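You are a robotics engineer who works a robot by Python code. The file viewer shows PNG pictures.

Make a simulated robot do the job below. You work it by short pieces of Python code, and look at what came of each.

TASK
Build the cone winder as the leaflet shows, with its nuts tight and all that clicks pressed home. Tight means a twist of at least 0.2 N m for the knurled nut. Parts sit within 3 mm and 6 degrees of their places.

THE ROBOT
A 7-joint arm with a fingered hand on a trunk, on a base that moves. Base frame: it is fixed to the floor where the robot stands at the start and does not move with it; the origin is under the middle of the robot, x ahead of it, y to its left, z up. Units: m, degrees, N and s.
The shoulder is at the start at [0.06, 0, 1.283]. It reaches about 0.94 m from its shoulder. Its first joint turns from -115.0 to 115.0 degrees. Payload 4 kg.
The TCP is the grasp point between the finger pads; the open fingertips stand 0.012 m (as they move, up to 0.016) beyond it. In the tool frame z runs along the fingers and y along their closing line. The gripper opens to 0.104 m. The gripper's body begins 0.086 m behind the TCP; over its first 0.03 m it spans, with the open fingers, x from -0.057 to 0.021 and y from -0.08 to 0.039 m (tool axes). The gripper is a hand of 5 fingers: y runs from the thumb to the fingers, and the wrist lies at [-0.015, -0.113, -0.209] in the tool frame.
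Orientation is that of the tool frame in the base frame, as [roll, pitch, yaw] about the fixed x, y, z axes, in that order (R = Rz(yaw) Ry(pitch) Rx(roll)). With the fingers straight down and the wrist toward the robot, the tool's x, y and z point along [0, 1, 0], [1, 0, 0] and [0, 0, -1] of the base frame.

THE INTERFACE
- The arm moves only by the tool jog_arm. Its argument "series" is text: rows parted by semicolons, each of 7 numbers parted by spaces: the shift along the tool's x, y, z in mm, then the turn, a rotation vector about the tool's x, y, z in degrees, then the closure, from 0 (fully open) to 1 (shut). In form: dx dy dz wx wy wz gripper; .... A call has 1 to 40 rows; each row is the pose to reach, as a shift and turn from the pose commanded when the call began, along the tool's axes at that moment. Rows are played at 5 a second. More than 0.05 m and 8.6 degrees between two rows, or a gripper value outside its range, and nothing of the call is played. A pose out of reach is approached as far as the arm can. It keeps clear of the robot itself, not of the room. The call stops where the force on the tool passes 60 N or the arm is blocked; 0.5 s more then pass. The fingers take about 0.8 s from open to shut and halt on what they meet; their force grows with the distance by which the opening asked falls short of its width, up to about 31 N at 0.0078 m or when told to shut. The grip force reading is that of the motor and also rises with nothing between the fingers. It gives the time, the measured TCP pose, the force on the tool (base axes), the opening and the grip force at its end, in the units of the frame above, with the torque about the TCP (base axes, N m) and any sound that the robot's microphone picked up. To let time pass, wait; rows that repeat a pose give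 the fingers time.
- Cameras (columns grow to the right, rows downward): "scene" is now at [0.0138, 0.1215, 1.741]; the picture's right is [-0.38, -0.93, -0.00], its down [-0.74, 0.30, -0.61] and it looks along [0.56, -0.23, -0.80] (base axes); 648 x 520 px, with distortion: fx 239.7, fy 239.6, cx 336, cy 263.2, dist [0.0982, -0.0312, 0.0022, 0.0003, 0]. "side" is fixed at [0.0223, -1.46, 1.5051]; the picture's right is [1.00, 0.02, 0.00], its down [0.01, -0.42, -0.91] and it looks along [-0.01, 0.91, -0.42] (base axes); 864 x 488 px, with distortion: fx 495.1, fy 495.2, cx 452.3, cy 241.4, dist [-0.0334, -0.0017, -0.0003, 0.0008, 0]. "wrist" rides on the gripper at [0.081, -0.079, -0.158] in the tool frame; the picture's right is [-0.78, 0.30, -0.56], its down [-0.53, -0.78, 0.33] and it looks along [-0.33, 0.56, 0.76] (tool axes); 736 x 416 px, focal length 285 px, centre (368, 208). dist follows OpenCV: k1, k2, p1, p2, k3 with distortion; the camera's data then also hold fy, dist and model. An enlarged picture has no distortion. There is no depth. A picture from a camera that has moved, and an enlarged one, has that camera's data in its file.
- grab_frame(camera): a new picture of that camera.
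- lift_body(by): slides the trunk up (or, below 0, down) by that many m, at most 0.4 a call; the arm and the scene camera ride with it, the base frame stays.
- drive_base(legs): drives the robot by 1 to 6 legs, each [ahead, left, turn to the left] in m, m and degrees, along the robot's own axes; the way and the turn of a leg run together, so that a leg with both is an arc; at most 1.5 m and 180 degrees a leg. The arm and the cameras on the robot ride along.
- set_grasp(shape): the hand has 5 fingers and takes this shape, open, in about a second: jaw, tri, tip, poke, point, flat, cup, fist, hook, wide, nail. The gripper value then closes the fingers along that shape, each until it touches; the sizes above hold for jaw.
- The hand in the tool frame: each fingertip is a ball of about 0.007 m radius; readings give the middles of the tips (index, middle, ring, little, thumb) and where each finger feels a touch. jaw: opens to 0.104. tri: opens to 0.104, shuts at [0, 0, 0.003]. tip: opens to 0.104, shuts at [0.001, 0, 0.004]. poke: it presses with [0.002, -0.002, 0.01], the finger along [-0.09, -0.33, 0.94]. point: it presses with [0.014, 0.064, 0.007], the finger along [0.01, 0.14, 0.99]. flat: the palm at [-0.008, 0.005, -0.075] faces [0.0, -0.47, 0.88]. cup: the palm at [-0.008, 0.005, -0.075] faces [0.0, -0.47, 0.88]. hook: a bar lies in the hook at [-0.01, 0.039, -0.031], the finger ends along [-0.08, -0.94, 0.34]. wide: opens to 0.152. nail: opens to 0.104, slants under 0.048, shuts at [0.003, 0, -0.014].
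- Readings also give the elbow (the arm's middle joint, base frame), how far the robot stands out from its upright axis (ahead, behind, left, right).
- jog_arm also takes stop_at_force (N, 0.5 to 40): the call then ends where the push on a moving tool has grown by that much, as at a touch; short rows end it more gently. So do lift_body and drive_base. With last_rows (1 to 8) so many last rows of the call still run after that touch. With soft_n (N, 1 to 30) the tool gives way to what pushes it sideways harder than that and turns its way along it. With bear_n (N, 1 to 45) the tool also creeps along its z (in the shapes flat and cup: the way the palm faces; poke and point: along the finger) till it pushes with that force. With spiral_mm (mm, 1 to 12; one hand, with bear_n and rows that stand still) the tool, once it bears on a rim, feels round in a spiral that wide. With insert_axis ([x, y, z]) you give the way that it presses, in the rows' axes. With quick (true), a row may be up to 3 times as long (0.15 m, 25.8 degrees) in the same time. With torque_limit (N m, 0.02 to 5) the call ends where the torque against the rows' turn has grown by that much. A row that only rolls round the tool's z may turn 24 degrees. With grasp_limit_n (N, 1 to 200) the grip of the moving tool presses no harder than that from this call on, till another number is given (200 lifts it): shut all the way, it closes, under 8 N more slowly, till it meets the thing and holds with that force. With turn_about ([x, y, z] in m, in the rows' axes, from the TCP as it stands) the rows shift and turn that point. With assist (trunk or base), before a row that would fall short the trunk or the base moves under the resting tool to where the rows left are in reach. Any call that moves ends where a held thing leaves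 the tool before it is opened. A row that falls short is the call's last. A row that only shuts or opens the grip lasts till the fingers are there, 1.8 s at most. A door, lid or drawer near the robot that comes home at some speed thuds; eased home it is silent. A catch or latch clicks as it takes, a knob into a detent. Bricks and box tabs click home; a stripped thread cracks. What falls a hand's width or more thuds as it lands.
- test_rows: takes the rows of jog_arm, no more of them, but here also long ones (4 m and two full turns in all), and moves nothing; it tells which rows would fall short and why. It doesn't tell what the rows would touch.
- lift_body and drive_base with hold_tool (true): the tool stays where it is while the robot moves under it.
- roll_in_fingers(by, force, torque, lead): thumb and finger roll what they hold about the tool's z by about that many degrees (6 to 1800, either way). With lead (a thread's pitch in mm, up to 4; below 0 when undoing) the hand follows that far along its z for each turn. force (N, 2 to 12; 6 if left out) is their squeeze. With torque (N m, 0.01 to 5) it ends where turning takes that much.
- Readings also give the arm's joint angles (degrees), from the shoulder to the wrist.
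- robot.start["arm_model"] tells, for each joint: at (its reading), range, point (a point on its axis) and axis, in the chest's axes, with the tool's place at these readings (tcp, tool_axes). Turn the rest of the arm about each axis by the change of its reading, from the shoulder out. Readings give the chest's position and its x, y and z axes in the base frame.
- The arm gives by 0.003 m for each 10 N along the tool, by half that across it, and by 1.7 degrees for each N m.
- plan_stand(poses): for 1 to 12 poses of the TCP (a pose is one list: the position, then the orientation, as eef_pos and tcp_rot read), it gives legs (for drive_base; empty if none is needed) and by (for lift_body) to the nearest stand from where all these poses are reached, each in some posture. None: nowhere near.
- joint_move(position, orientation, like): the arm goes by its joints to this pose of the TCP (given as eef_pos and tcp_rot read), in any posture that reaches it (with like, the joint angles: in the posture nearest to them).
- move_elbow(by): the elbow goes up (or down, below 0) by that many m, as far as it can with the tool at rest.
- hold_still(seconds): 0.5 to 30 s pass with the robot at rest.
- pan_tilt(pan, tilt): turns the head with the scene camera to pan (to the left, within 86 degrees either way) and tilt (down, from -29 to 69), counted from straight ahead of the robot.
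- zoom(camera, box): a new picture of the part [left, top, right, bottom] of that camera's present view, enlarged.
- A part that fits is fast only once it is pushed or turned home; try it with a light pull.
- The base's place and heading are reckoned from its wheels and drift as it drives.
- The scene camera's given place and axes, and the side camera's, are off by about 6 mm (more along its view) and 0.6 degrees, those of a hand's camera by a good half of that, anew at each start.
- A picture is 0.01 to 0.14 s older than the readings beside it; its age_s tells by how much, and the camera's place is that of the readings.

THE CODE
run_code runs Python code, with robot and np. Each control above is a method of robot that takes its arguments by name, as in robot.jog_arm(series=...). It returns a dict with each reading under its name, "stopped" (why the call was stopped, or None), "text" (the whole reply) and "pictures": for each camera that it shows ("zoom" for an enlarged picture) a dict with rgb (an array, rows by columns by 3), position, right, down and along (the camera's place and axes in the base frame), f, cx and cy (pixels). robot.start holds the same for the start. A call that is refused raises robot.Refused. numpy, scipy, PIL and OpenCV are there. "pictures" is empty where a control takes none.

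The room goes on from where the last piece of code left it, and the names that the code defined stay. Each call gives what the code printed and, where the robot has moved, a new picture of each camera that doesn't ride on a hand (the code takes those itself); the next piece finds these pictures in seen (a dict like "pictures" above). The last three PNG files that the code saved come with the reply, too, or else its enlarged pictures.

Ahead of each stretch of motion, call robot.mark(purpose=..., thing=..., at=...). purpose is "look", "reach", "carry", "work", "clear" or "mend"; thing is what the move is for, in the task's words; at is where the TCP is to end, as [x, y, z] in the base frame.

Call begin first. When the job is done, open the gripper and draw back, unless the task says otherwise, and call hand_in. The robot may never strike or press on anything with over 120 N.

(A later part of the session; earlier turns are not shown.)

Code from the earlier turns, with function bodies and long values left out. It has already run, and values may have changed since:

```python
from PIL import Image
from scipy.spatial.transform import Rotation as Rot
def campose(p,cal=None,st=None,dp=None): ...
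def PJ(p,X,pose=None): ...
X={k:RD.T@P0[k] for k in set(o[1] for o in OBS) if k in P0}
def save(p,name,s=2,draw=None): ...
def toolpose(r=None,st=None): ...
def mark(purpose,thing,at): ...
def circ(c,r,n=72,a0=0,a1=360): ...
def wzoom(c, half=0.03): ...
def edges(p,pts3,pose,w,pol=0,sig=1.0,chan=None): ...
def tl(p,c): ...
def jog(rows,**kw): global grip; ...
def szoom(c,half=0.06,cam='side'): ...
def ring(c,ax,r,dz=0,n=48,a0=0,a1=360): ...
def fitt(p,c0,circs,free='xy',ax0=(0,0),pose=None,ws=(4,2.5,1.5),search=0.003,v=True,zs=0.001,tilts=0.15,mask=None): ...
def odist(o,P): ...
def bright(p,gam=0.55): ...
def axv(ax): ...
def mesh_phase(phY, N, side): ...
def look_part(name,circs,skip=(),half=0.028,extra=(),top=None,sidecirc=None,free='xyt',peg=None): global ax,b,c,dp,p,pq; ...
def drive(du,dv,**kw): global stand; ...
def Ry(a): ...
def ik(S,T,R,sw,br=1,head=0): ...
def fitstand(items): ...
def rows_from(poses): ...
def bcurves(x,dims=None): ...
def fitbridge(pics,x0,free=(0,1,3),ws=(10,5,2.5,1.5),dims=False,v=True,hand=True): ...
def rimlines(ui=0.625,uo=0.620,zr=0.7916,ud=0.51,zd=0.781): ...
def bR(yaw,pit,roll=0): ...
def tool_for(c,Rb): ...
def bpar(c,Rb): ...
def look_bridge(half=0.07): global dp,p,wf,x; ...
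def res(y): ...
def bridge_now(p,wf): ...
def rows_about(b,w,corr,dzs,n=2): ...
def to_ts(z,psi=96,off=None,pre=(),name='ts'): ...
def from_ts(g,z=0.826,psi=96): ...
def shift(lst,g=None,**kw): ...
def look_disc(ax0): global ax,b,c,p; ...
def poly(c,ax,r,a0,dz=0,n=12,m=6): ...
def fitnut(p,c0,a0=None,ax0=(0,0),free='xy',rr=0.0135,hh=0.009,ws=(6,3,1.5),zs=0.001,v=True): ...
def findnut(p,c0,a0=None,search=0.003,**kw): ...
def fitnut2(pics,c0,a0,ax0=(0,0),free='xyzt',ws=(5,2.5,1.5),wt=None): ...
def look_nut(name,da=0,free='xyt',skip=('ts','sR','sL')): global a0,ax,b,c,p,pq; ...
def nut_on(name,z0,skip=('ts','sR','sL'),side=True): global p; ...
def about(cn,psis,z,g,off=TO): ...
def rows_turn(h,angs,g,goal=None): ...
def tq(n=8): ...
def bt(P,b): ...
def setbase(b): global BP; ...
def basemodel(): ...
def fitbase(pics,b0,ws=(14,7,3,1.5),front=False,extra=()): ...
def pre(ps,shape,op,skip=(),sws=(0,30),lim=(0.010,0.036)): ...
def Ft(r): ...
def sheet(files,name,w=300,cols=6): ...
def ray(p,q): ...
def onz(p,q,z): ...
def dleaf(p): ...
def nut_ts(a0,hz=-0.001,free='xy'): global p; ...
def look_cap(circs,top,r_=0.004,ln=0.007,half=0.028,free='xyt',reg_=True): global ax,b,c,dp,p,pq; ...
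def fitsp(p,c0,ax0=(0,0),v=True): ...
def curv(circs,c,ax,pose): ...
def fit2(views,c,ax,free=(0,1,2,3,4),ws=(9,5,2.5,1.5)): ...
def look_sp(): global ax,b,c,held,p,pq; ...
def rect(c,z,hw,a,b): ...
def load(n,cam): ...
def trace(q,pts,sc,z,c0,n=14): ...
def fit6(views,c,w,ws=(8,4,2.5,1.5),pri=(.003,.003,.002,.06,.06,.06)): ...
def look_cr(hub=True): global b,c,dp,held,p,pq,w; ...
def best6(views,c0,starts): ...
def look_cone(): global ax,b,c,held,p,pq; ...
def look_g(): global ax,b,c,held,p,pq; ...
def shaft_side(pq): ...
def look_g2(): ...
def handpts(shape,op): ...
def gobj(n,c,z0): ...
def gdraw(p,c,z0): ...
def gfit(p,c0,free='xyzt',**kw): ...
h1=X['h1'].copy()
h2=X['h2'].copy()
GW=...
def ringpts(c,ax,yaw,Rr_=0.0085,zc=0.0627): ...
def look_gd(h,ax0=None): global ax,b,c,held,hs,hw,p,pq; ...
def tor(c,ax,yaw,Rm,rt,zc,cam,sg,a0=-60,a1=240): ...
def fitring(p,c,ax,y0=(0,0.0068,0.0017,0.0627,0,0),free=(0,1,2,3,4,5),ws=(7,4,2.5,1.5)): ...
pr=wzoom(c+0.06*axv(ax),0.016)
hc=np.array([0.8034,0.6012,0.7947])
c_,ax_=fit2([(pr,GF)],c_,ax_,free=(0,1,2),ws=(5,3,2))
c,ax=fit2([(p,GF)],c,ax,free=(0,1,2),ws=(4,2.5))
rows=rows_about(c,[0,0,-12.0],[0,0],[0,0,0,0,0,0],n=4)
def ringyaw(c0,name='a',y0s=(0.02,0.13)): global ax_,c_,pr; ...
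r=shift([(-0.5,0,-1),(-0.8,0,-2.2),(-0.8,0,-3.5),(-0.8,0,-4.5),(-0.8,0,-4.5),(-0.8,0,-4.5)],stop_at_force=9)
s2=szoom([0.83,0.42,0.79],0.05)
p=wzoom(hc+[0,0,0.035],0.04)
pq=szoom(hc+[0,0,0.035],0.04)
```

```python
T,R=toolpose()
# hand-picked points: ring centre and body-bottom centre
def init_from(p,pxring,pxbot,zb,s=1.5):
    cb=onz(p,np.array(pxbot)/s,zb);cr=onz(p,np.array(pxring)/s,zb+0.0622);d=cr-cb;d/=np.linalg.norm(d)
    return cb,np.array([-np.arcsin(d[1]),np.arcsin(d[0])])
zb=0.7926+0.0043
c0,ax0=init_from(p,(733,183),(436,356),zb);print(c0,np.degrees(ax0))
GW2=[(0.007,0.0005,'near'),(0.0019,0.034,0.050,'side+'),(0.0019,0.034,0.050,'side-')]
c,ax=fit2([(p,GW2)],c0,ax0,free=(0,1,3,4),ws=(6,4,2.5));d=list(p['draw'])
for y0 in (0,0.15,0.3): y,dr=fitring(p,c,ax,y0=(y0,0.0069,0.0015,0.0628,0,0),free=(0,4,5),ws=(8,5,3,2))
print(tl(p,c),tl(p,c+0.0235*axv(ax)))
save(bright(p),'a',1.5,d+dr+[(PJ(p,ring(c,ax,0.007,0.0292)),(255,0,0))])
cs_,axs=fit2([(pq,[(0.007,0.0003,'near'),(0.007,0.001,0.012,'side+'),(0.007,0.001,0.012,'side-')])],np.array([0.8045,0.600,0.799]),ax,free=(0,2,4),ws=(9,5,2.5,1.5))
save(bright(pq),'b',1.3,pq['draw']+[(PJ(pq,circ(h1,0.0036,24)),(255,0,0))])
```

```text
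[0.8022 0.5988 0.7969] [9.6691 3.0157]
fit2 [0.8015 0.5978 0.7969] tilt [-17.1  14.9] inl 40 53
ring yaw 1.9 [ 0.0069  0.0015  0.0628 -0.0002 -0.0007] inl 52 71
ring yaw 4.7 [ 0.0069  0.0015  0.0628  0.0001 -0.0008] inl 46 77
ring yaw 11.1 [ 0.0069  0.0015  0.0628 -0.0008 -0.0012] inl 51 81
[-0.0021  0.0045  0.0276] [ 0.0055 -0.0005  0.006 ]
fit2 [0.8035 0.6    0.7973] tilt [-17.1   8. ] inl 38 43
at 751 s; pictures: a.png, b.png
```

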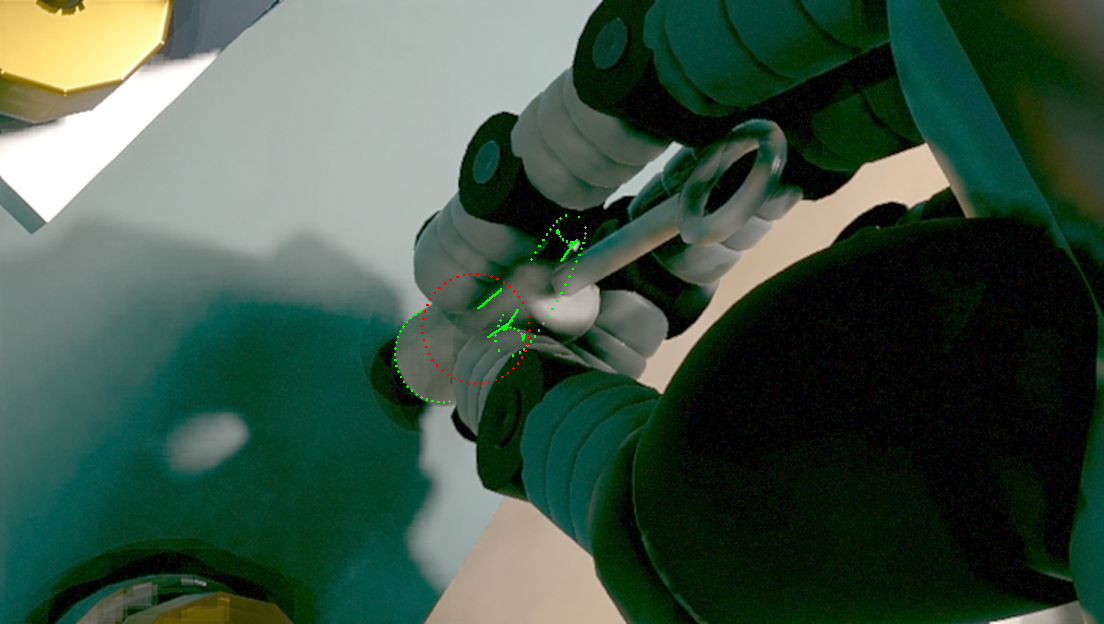

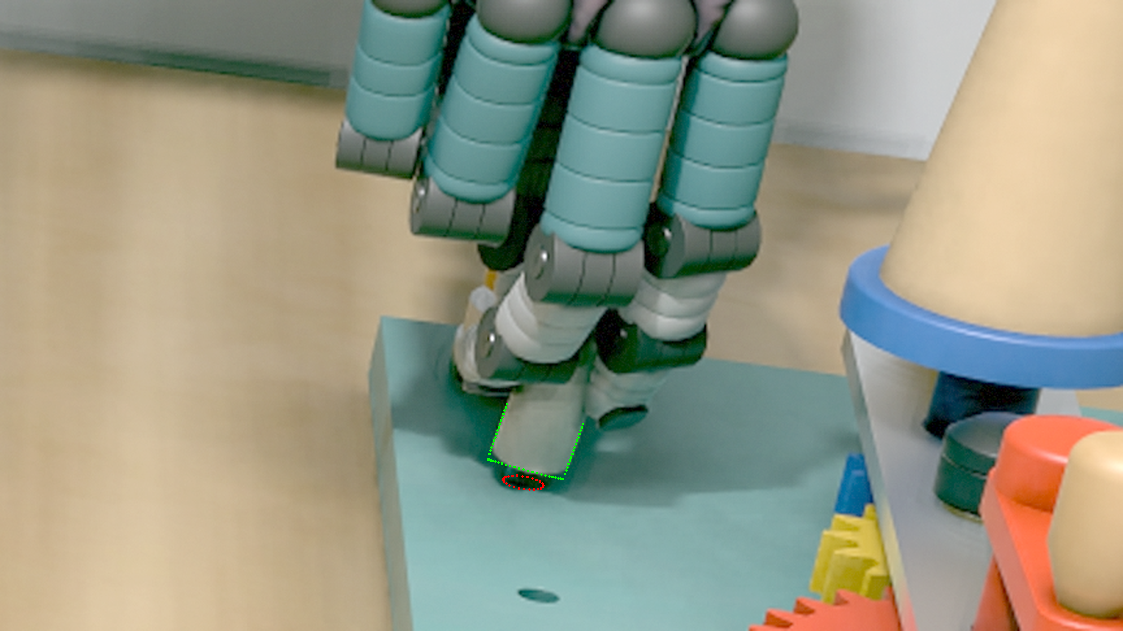

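```python
def gcurves(y,po,parts='bsr'):
    c,ax,yaw=y[:3],y[3:5],y[5];a_=axv(ax);cam=po[0];out=[]
    def sil(r_,z0,z1,sg):
        P=c+np.linspace(z0,z1,14)[:,None]*a_;n=np.cross(a_,P-cam);n/=np.linalg.norm(n,axis=1)[:,None];return P+sg*r_*n
    Q=Rot.from_rotvec([ax[0],ax[1],0]).as_matrix();dl=Q.T@(cam-c);az=np.degrees(np.arctan2(dl[1],dl[0]))
    if 'b' in parts: out.append(ring(c,ax,0.007,0.0005,24,az-70,az+70))
    if 't' in parts: out.append(ring(c,ax,0.007,0.0292,24,az+110,az+250))
    if 'w' in parts: out+=[sil(0.007,0.002,0.011,s) for s in (1,-1)]
    if 's' in parts: out+=[sil(0.0019,0.035,0.050,s) for s in (1,-1)]
    if 'r' in parts: out+=[tor(c,ax,yaw,0.0069,0.0015,0.0628,cam,1),tor(c,ax,yaw,0.0069,0.0015,0.0628,cam,-1,-45,45),tor(c,ax,yaw,0.0069,0.0015,0.0628,cam,-1,135,225)]
    return out
def gfit6(p,y0,free=(0,1,3,4,5),parts='bsr',ws=(6,4,2.5,1.5)):
    po=campose(p);y=np.array(y0,float);free=list(free);sc=np.array([1e-4]*3+[.002]*2+[.01])[free]
    for w_ in ws:
        E=[edges(p,k,po,w_) for k in gcurves(y,po,parts)]
        def res(d):
            yy=y.copy();yy[free]+=d
            return np.r_[np.concatenate([np.sum((PJ(p,k,po)-e_[0])*e_[1],1)[e_[2]] for k,e_ in zip(gcurves(yy,po,parts),E)]),d/sc/20]
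        s=least_squares(res,np.zeros(len(free)),x_scale=sc,loss='cauchy',f_scale=max(0.4,w_/5));y[free]+=s.x
    print('guide',y[:3],'tilt',np.round(np.degrees(y[3:5]),1),'yaw %.1f'%np.degrees(y[5]),'inl',int((np.abs(s.fun)<0.8).sum()),len(s.fun))
    p['draw']=[(PJ(p,k,po),(0,255,0)) for k in gcurves(y,po,parts)]
    return y,int((np.abs(s.fun)<0.8).sum())
res_=[gfit6(p,np.r_[c0+[0,-0.001,0],ax0,y0]) for y0 in (0,0.12,0.25,0.4)]
y,_=gfit6(p,max(res_,key=lambda t:t[1])[0],ws=(2.5,1.5))
save(bright(p),'a',1.5,p['draw']+[(PJ(p,ring(y[:3],y[3:5],0.007,0.0292)),(255,0,0))])
cs_,axs=fit2([(pq,[(0.007,0.0003,'near'),(0.007,0.001,0.012,'side+'),(0.007,0.001,0.012,'side-')])],np.array([0.8045,0.599,0.799]),y[3:5].copy(),free=(0,2,4),ws=(6,4,2.5,1.5))
save(bright(pq),'b',1.3,pq['draw']+[(PJ(pq,circ(h1,0.0036,24)),(255,0,0))])
print(tl(p,y[:3]),tl(p,y[:3]+0.0235*axv(y[3:5])))
```

```text
guide [0.802  0.5995 0.7969] tilt [10.9  3.2] yaw 8.8 inl 133 164
guide [0.802  0.5995 0.7969] tilt [11.   3.2] yaw 8.8 inl 129 160
guide [0.802  0.5995 0.7969] tilt [11.   3.2] yaw 8.8 inl 128 161
guide [0.802  0.5996 0.7969] tilt [11.6  2.8] yaw 28.9 inl 116 124
guide [0.802  0.5995 0.7969] tilt [11.   3.2] yaw 8.8 inl 131 162
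fit2 [0.8037 0.599  0.8008] tilt [11.   3.8] inl 59 59
[-0.0011  0.0029  0.0276] [-0.0009  0.0077  0.0046]
at 751 s; pictures: a.png, b.png
```

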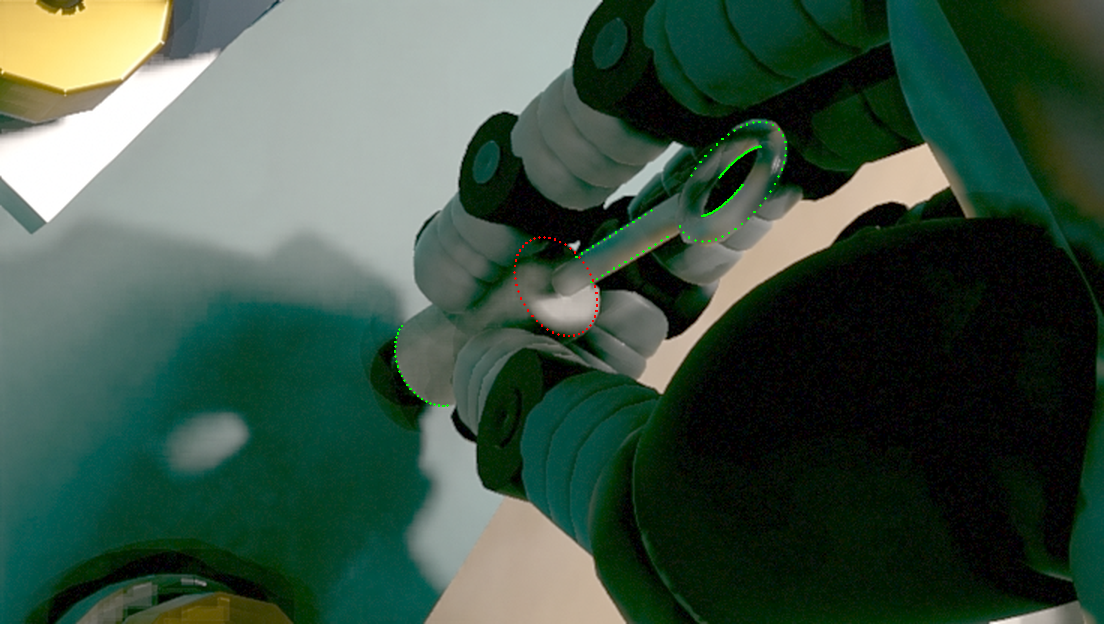

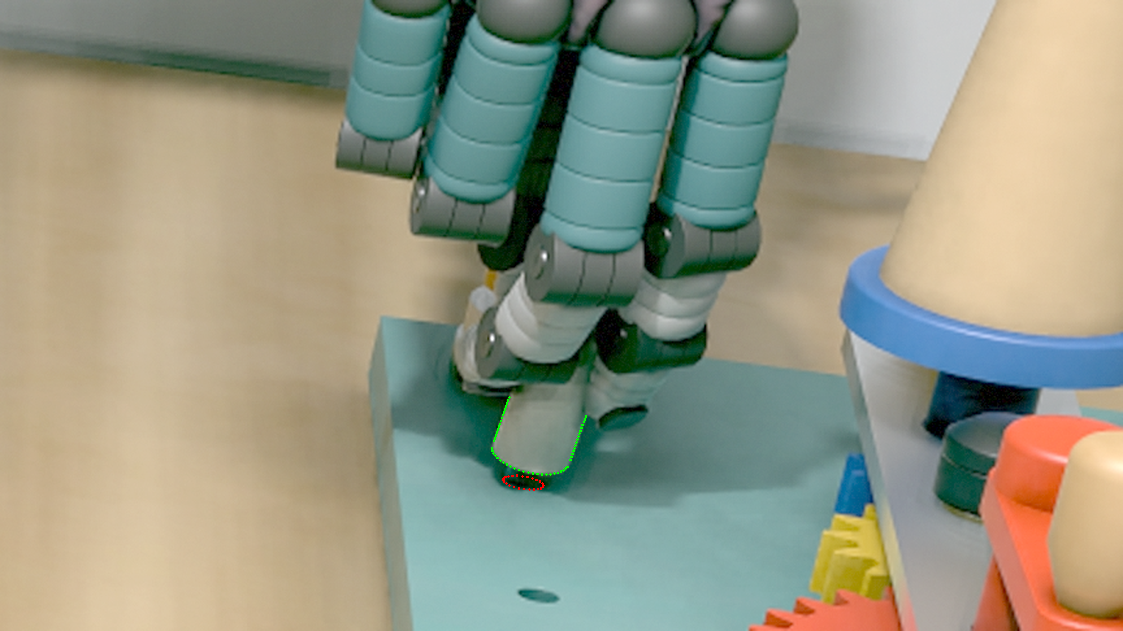

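```python
T,R=toolpose()
mark('mend','yarn guide',T+[-0.0019,0.0056,-0.0035])
r=shift([(-0.4,1.2,0.8),(-0.9,2.7,1.7),(-1.5,4.3,2.7),(-1.9,5.6,3.5)],stop_at_force=3)
print(r['fingertips'])
p=wzoom(hc+[0,0,0.035],0.04);save(bright(p),'a',1.5)
pq=szoom(hc+[0,0,0.035],0.04);save(bright(pq),'b',1.3)
```

```text
t752.5 stop=stopped in row 4: the force on the tool changed by as much as was asked; the commanded pose now lies on the row's line, as far along as the tool got TCP [0.7988 0.6099 0.8204] psi -74.7 tilt [-0.2 -0.1] F [-4.2  1.3  1.3] tq [0.03, 0.05, -0.04] open 0.0 gf 19.4
   q [-51.5, 96.0, -33.8, 30.7, 3.5, 75.2, 121.9] elbow [0.5   0.553 1.209] chest z 1.2469 L 0.677 leaf 0.011 shelf 0.254 cam 0.222 tips [0.01, -0.0018, 0.0032] [0.0002, 0.001, -0.0002]
    {'touch': [[0.0037, 0.0172, -0.0415], [-0.0036, 0.013, -0.0057], None, None, None], "joints allow a turn about the tool's z of": [10.0, -210.0], 'stopped in row 4': "the force on the tool changed by as much as was asked; the commanded pose now lies on the row's line, as far along as the tool got"}
[[0.01, -0.0018, 0.0032], [-0.0108, -0.0026, 0.0009], [-0.0241, -0.004, -0.0656], [-0.0371, -0.0047, -0.0698], [0.0002, 0.001, -0.0002]]
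at 753 s; pictures: scene, side, a.png, b.png
```

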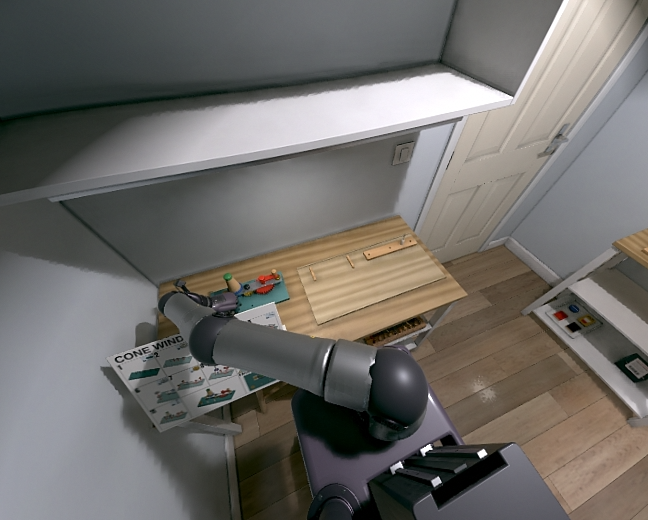

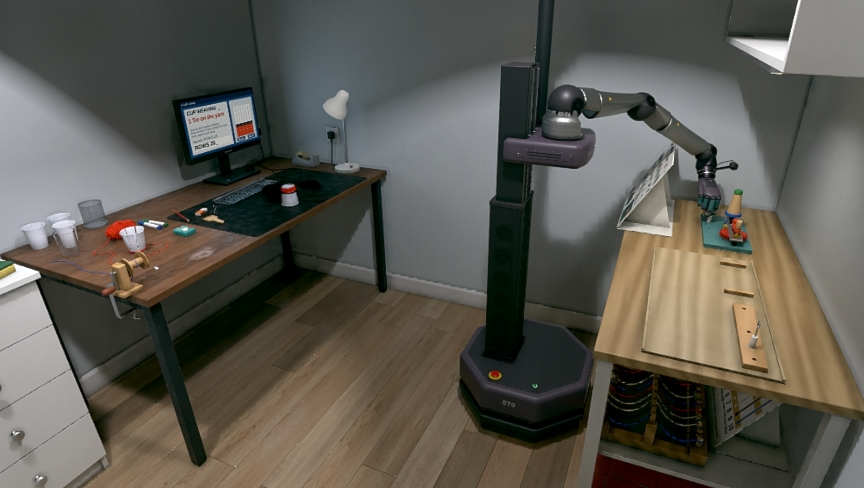

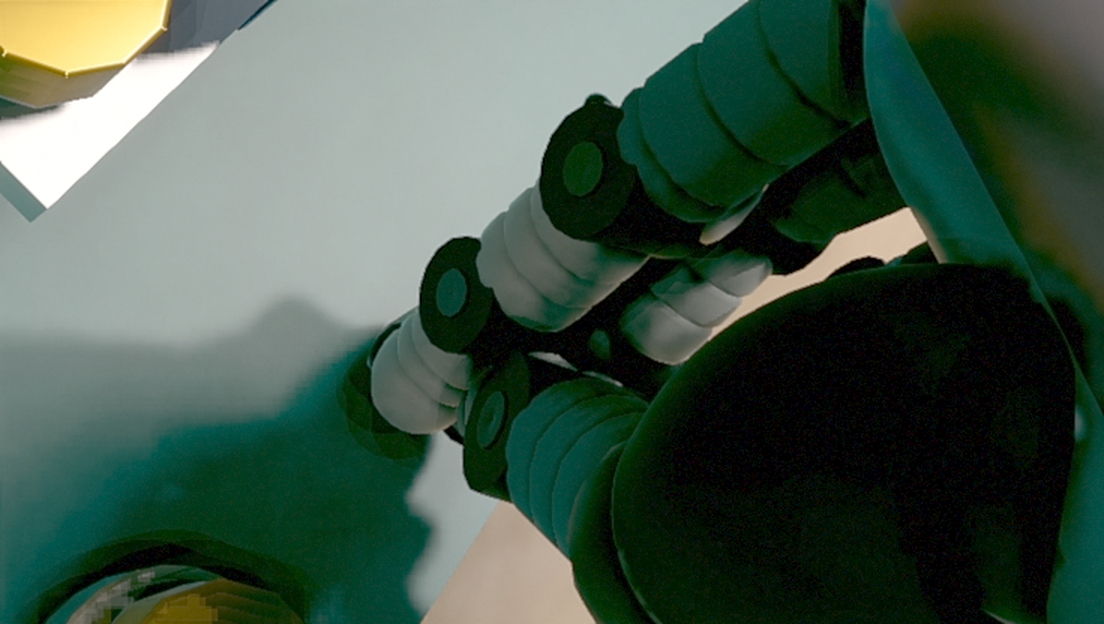

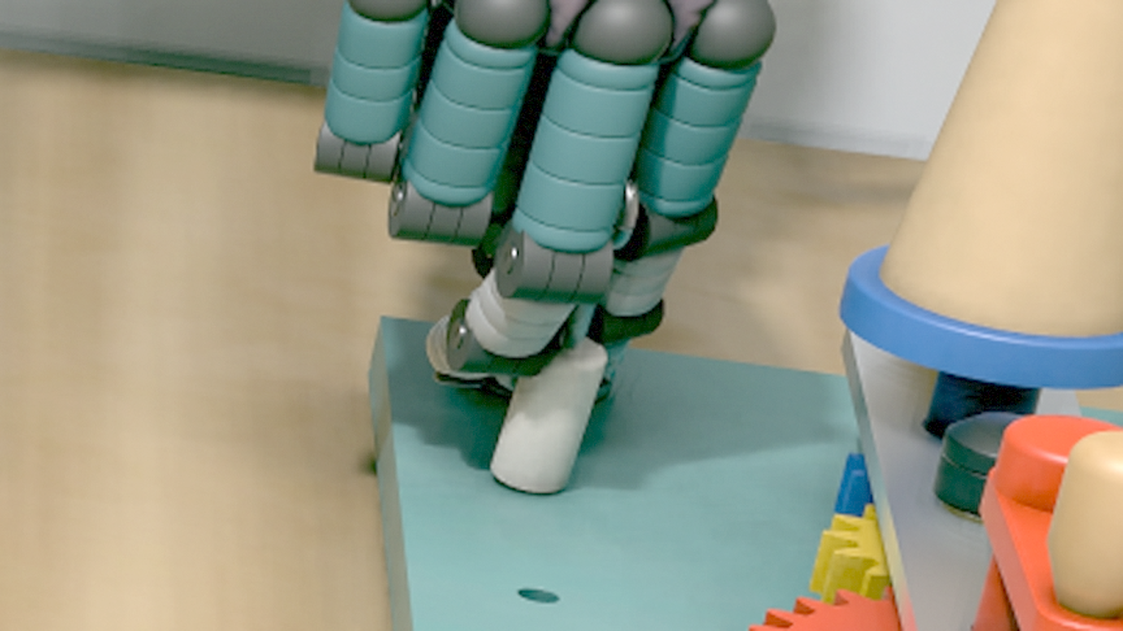

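```python
pq=szoom(hc+[0,0,0.04],0.02)
cs_,axs=fit2([(pq,[(0.007,0.0003,'near'),(0.007,0.001,0.022,'side+'),(0.007,0.001,0.022,'side-')])],np.array([0.8042,0.5995,0.796]),np.radians([6.,5.]),free=(0,2,3,4),ws=(6,4,2.5,1.5))
Image.fromarray((255*(pq['rgb']/255.)**0.6).astype(np.uint8)).crop((300,60,600,420)).resize((900,1080),Image.BICUBIC).save('b.png')
save(bright(pq),'c',1.3,pq['draw']+[(PJ(pq,circ(h1,0.0036,24)),(255,0,0)),(PJ(pq,ringpts(cs_,axs,15)),(255,0,0))])
sc_=szoom(hc+[0,0,0.05],0.06,'scene');save(bright(sc_),'a',1.6)
```

```text
fit2 [0.8042 0.5995 0.797 ] tilt [11.9  2.3] inl 60 60
at 753 s; pictures: b.png, c.png, a.png
```

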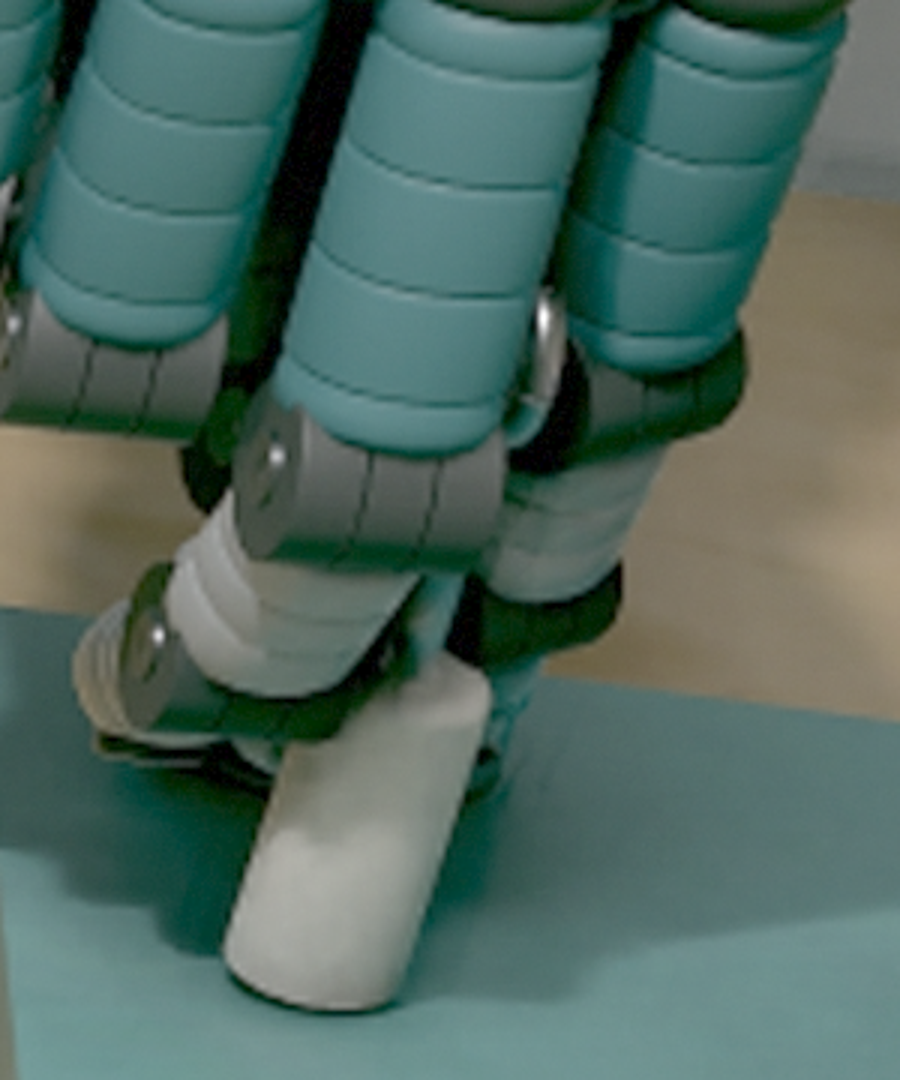

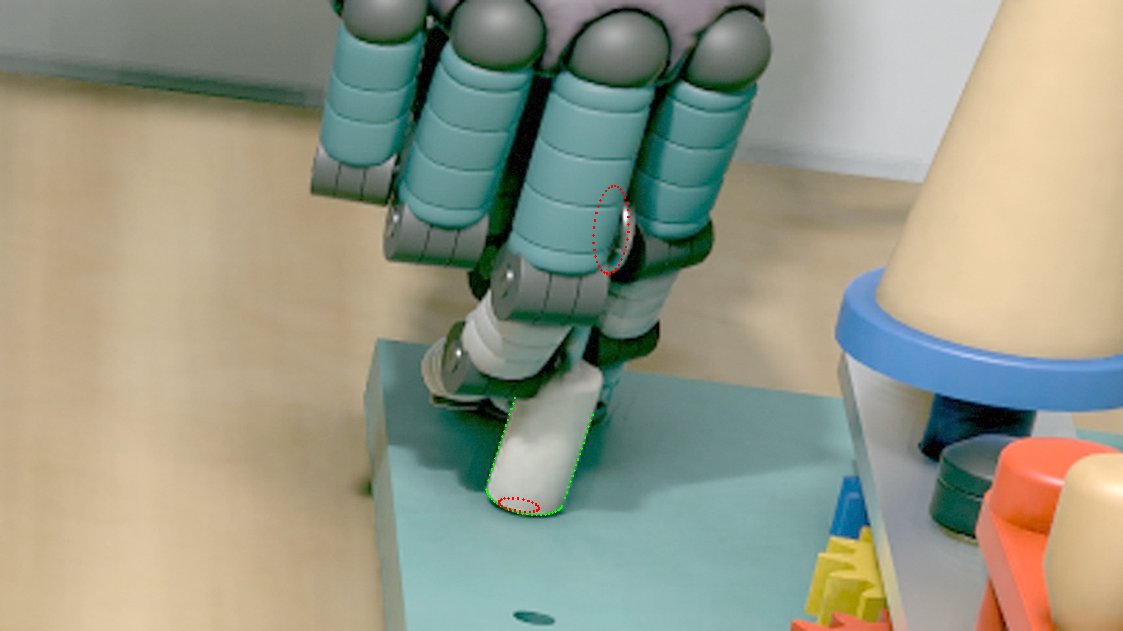

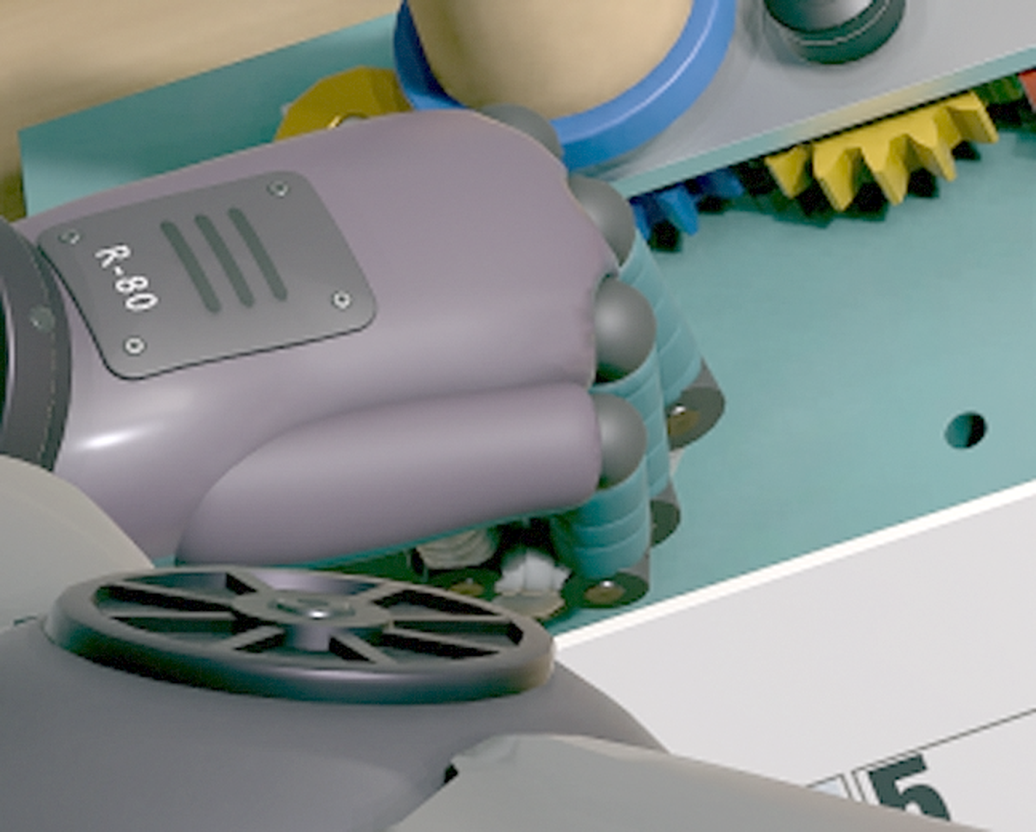

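```python
T,R=toolpose()
mark('mend','yarn guide',T+R@[-0.0015,-0.012,0])
rows=[np.r_[-1.5*min(1,2*s),-12*s,0,3.3*s,0,0,1] for s in (0.2,0.45,0.75,1)]
r=jog(rows,stop_at_force=6)
print(r['fingertips'])
def sidelook(c0,ax0):
    global pq,cs_,axs
    pq=szoom(hc+[0,0,0.04],0.02)
    cs_,axs=fit2([(pq,[(0.007,0.0003,'near'),(0.007,0.001,0.022,'side+'),(0.007,0.001,0.022,'side-')])],np.array(c0),np.radians(ax0),free=(0,2,3,4),ws=(6,4,2.5,1.5))
    Image.fromarray((255*(pq['rgb']/255.)**0.6).astype(np.uint8)).crop((300,60,600,420)).resize((900,1080),Image.BICUBIC).save('b.png')
sidelook([0.8038,0.600,0.7955],[4.,1.])
p=wzoom(hc+[0,0,0.035],0.04);save(bright(p),'a',1.3)
sc_=szoom(hc+[0,0,0.05],0.05,'scene');save(bright(sc_),'c',1.4)
```

```text
t753.9 stop=None TCP [0.7946 0.6185 0.8203] psi -75.0 tilt [ 3.  -0.1] F [ 0.  -0.1  0. ] tq [0.02, -0.01, 0.05] open 0.0 gf 19.8
   q [-51.5, 94.6, -32.3, 32.3, 4.7, 73.1, 121.4] elbow [0.499 0.552 1.22 ] chest z 1.2469 L 0.673 leaf 0.016 shelf 0.247 cam 0.220 tips [0.0074, 0.0007, 0.0025] [-0.0018, 0.0041, -0.0004]
    {"joints allow a turn about the tool's z of": [10.0, -210.0]}
[[0.0074, 0.0007, 0.0025], [-0.0106, -0.0054, 0.0], [-0.0241, -0.004, -0.0656], [-0.0371, -0.0047, -0.0698], [-0.0018, 0.0041, -0.0004]]
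fit2 [0.8032 0.6    0.7953] tilt [ 3.5 -4.1] inl 60 60
at 754 s; pictures: scene, side, b.png, a.png, c.png
```

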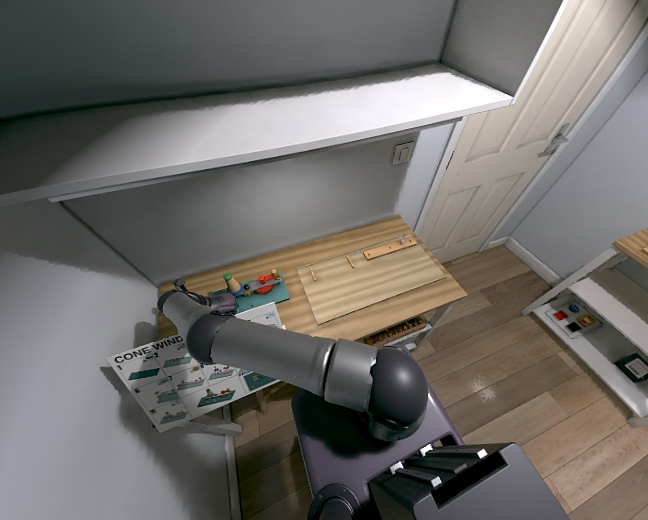

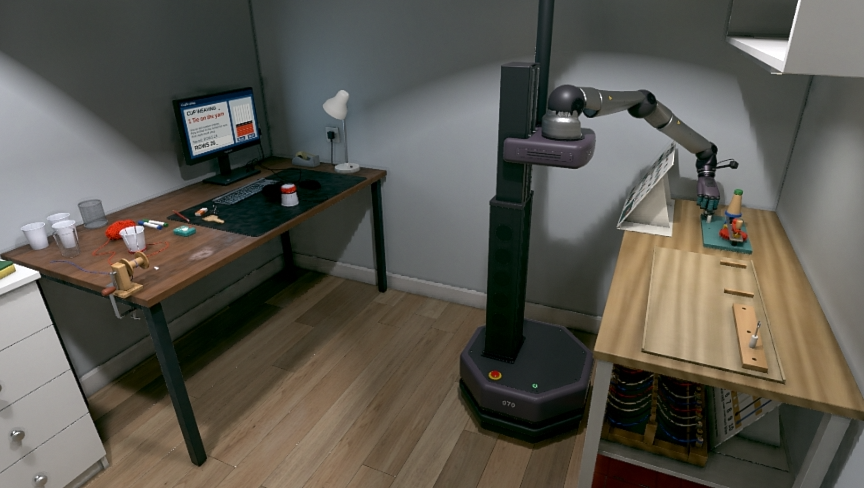

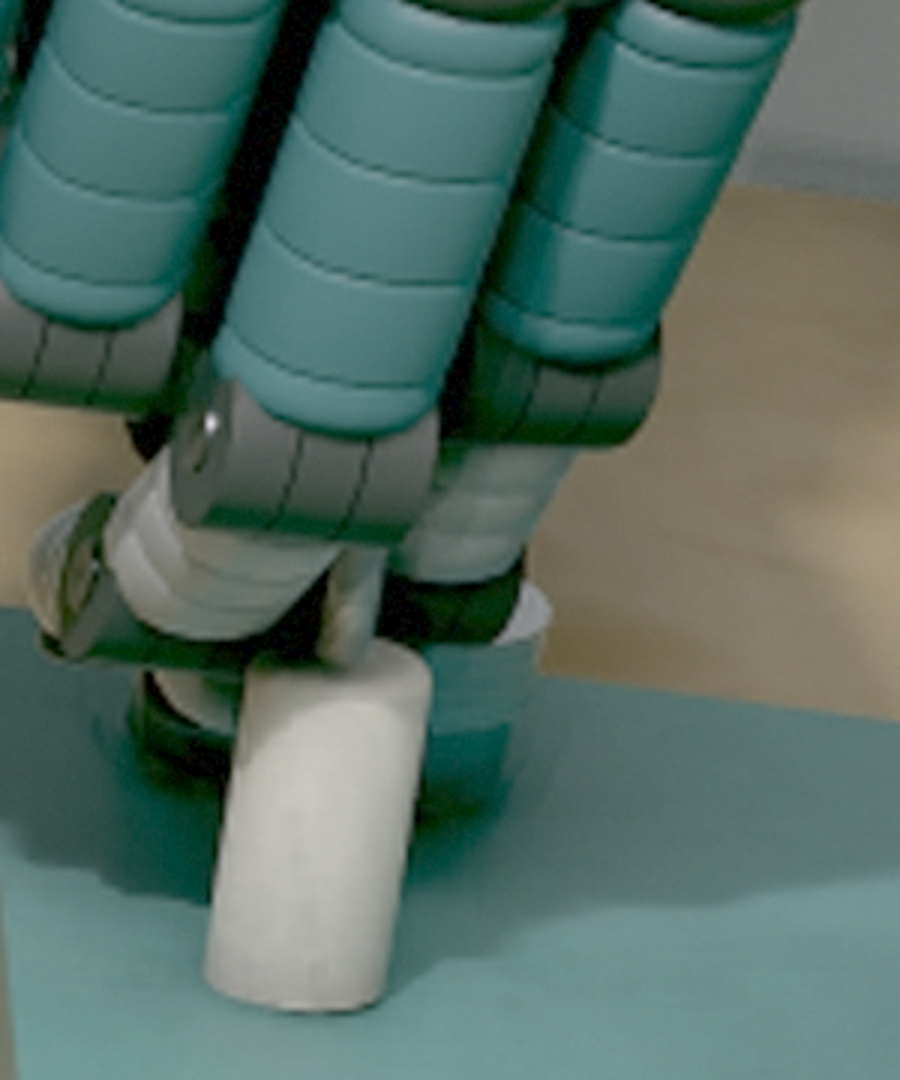

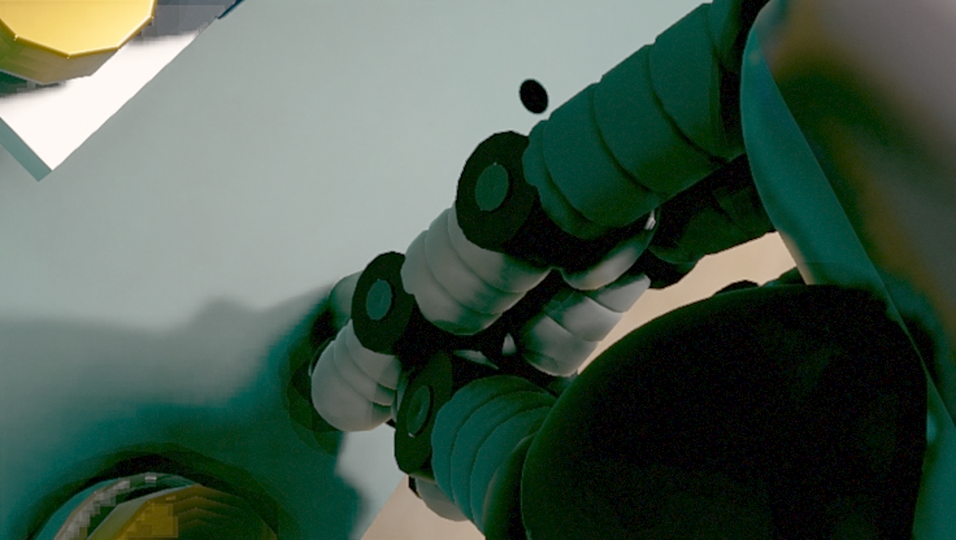

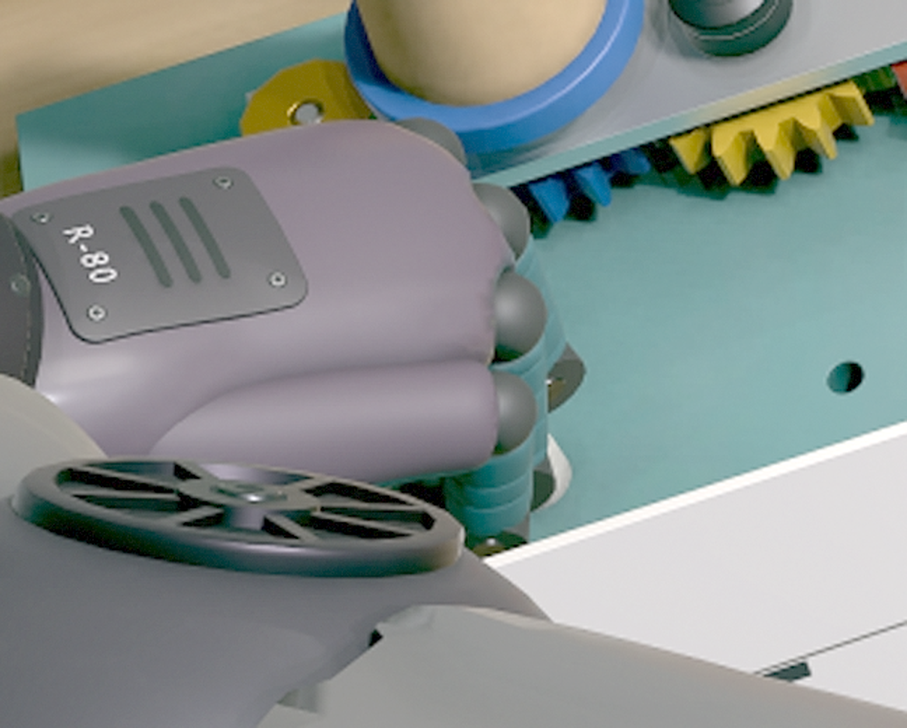

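```python
T,R=toolpose()
mark('mend','yarn guide',T+[0.002,0,0.008])
r=shift([(0.8,0.0,-2),(1.6,0.0,-5),(2.2,0.0,-8)],stop_at_force=3)
print(r['fingertips'])
sidelook([0.8034,0.600,0.7955],[3.,-2.])
p=wzoom(hc+[0,0,0.035],0.04);save(bright(p),'a',1.3)
```

```text
t755.6 stop=None TCP [0.797  0.6197 0.8278] psi -74.9 tilt [ 3.2 -0.2] F [-1.   0.7  0.6] tq [-0.01, 0.03, -0.01] open 0.0 gf 15.1
   q [-51.4, 93.8, -32.3, 32.7, 4.7, 73.4, 120.9] elbow [0.5   0.552 1.223] chest z 1.2469 L 0.673 leaf 0.023 shelf 0.243 cam 0.221 tips [0.0091, 0.001, 0.0037] [0.0, 0.0035, -0.0011]
    {'touch': [[0.0024, 0.0173, -0.0419], [-0.0033, 0.0149, -0.012], None, None, None], "joints allow a turn about the tool's z of": [10.0, -210.0]}
[[0.0091, 0.001, 0.0037], [-0.0094, -0.0069, -0.0017], [-0.0241, -0.004, -0.0656], [-0.0371, -0.0047, -0.0698], [0.0, 0.0035, -0.0011]]
fit2 [0.8041 0.6    0.7962] tilt [ 2.4 -0.9] inl 51 55
at 756 s; pictures: scene, side, b.png, a.png
```

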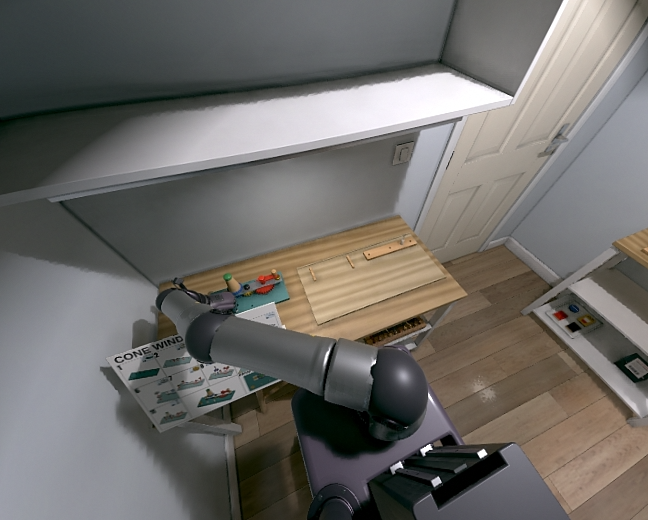

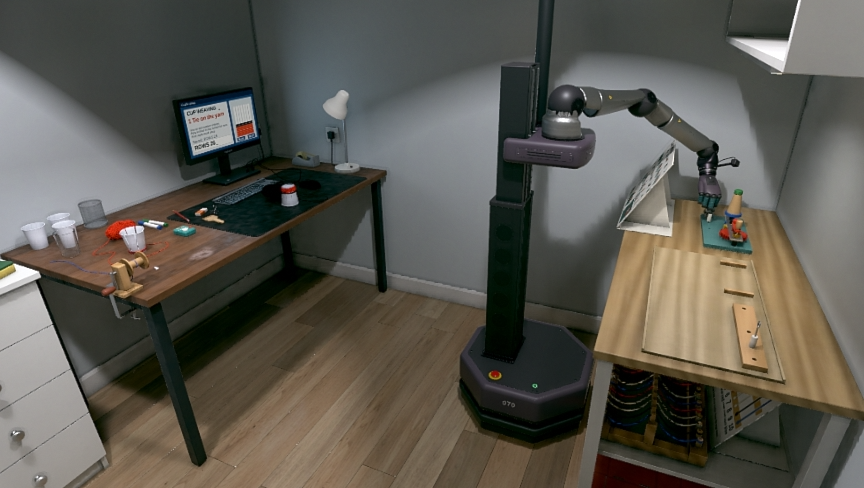

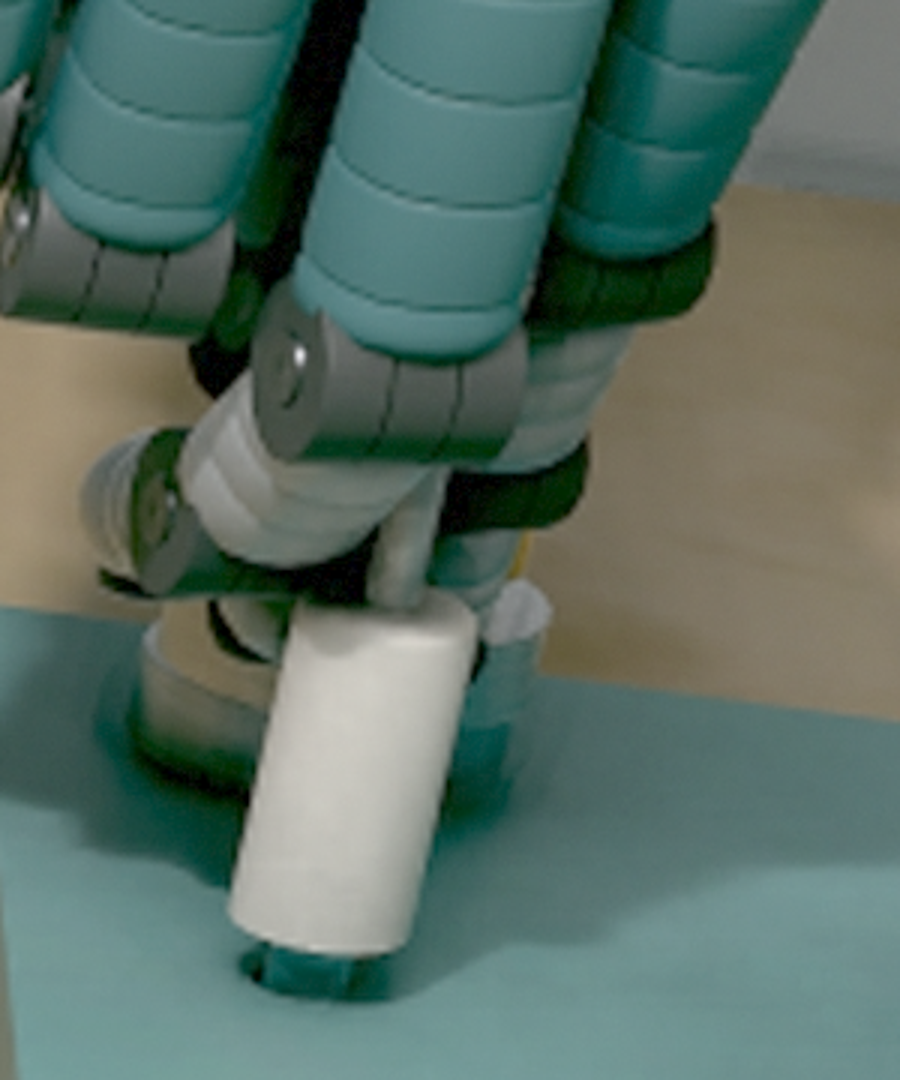

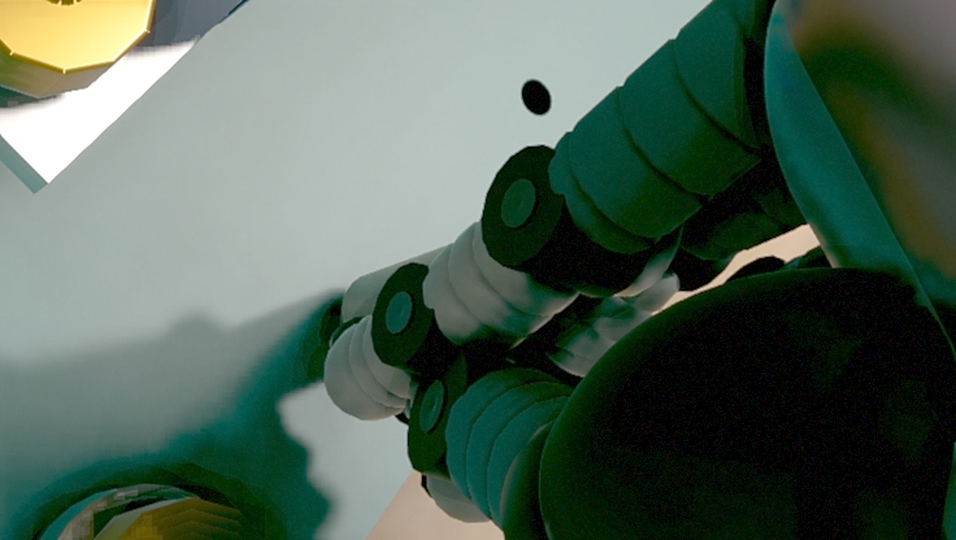

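```python
sidelook([0.8038,0.600,0.7995],[2.,-1.])
save(bright(pq),'c',1.3,pq['draw']+[(PJ(pq,circ(h1,0.0036,24)),(255,0,0)),(PJ(pq,ringpts(cs_,axs,15)),(255,0,0))])
T,R=toolpose()
pr=wzoom(T+R@[0,0.016,-0.03],0.014)
im=(255*np.clip(pr['rgb']/140.,0,1)**0.5).astype(np.uint8)
Image.fromarray(im).resize((1472,832),Image.BICUBIC).save('a.png')
print(r['text'])
```

```text
fit2 [0.804  0.6    0.8006] tilt [ 2.7 -1.1] inl 60 60
clock: 755.6
eef_pos: [0.9715, 0.2804, 0.8278]
tcp_rot: [-176.8, 0.2, -6.6]
contact_force: [-0.7, 1.0, 0.6]
torque: [-0.01, 0.03, -0.01]
opening: 0.0
gripper_force: 15.1
shape: tri
fingertips: [[0.0091, 0.001, 0.0037], [-0.0094, -0.0069, -0.0017], [-0.0241, -0.004, -0.0656], [-0.0371, -0.0047, -0.0698], [0.0, 0.0035, -0.0011]]
touch: [[0.0024, 0.0173, -0.0419], [-0.0033, 0.0149, -0.012], -, -, -]
joint angles: [-51.4, 93.8, -32.3, 32.7, 4.7, 73.4, 120.9]
elbow: [0.6705, 0.3272, 1.223]
joints allow a turn about the tool's z of: [10.0, -210.0]
trunk travel left (down, up): [-0.827, 0.163]
robot x, y, heading: [0.3124, 0.169, -21.5]
stands out: [0.61, 0.276, 0.501, 0.276]
chest position: [0.3146, 0.1765, 1.2469]
chest axes: [[0.9303, -0.3668, -0.0016], [0.3668, 0.9303, -0.0023], [0.0023, 0.0016, 1.0]]
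head pan, tilt: [-22.3, 52.6]
at 756 s; pictures: b.png, c.png, a.png
```

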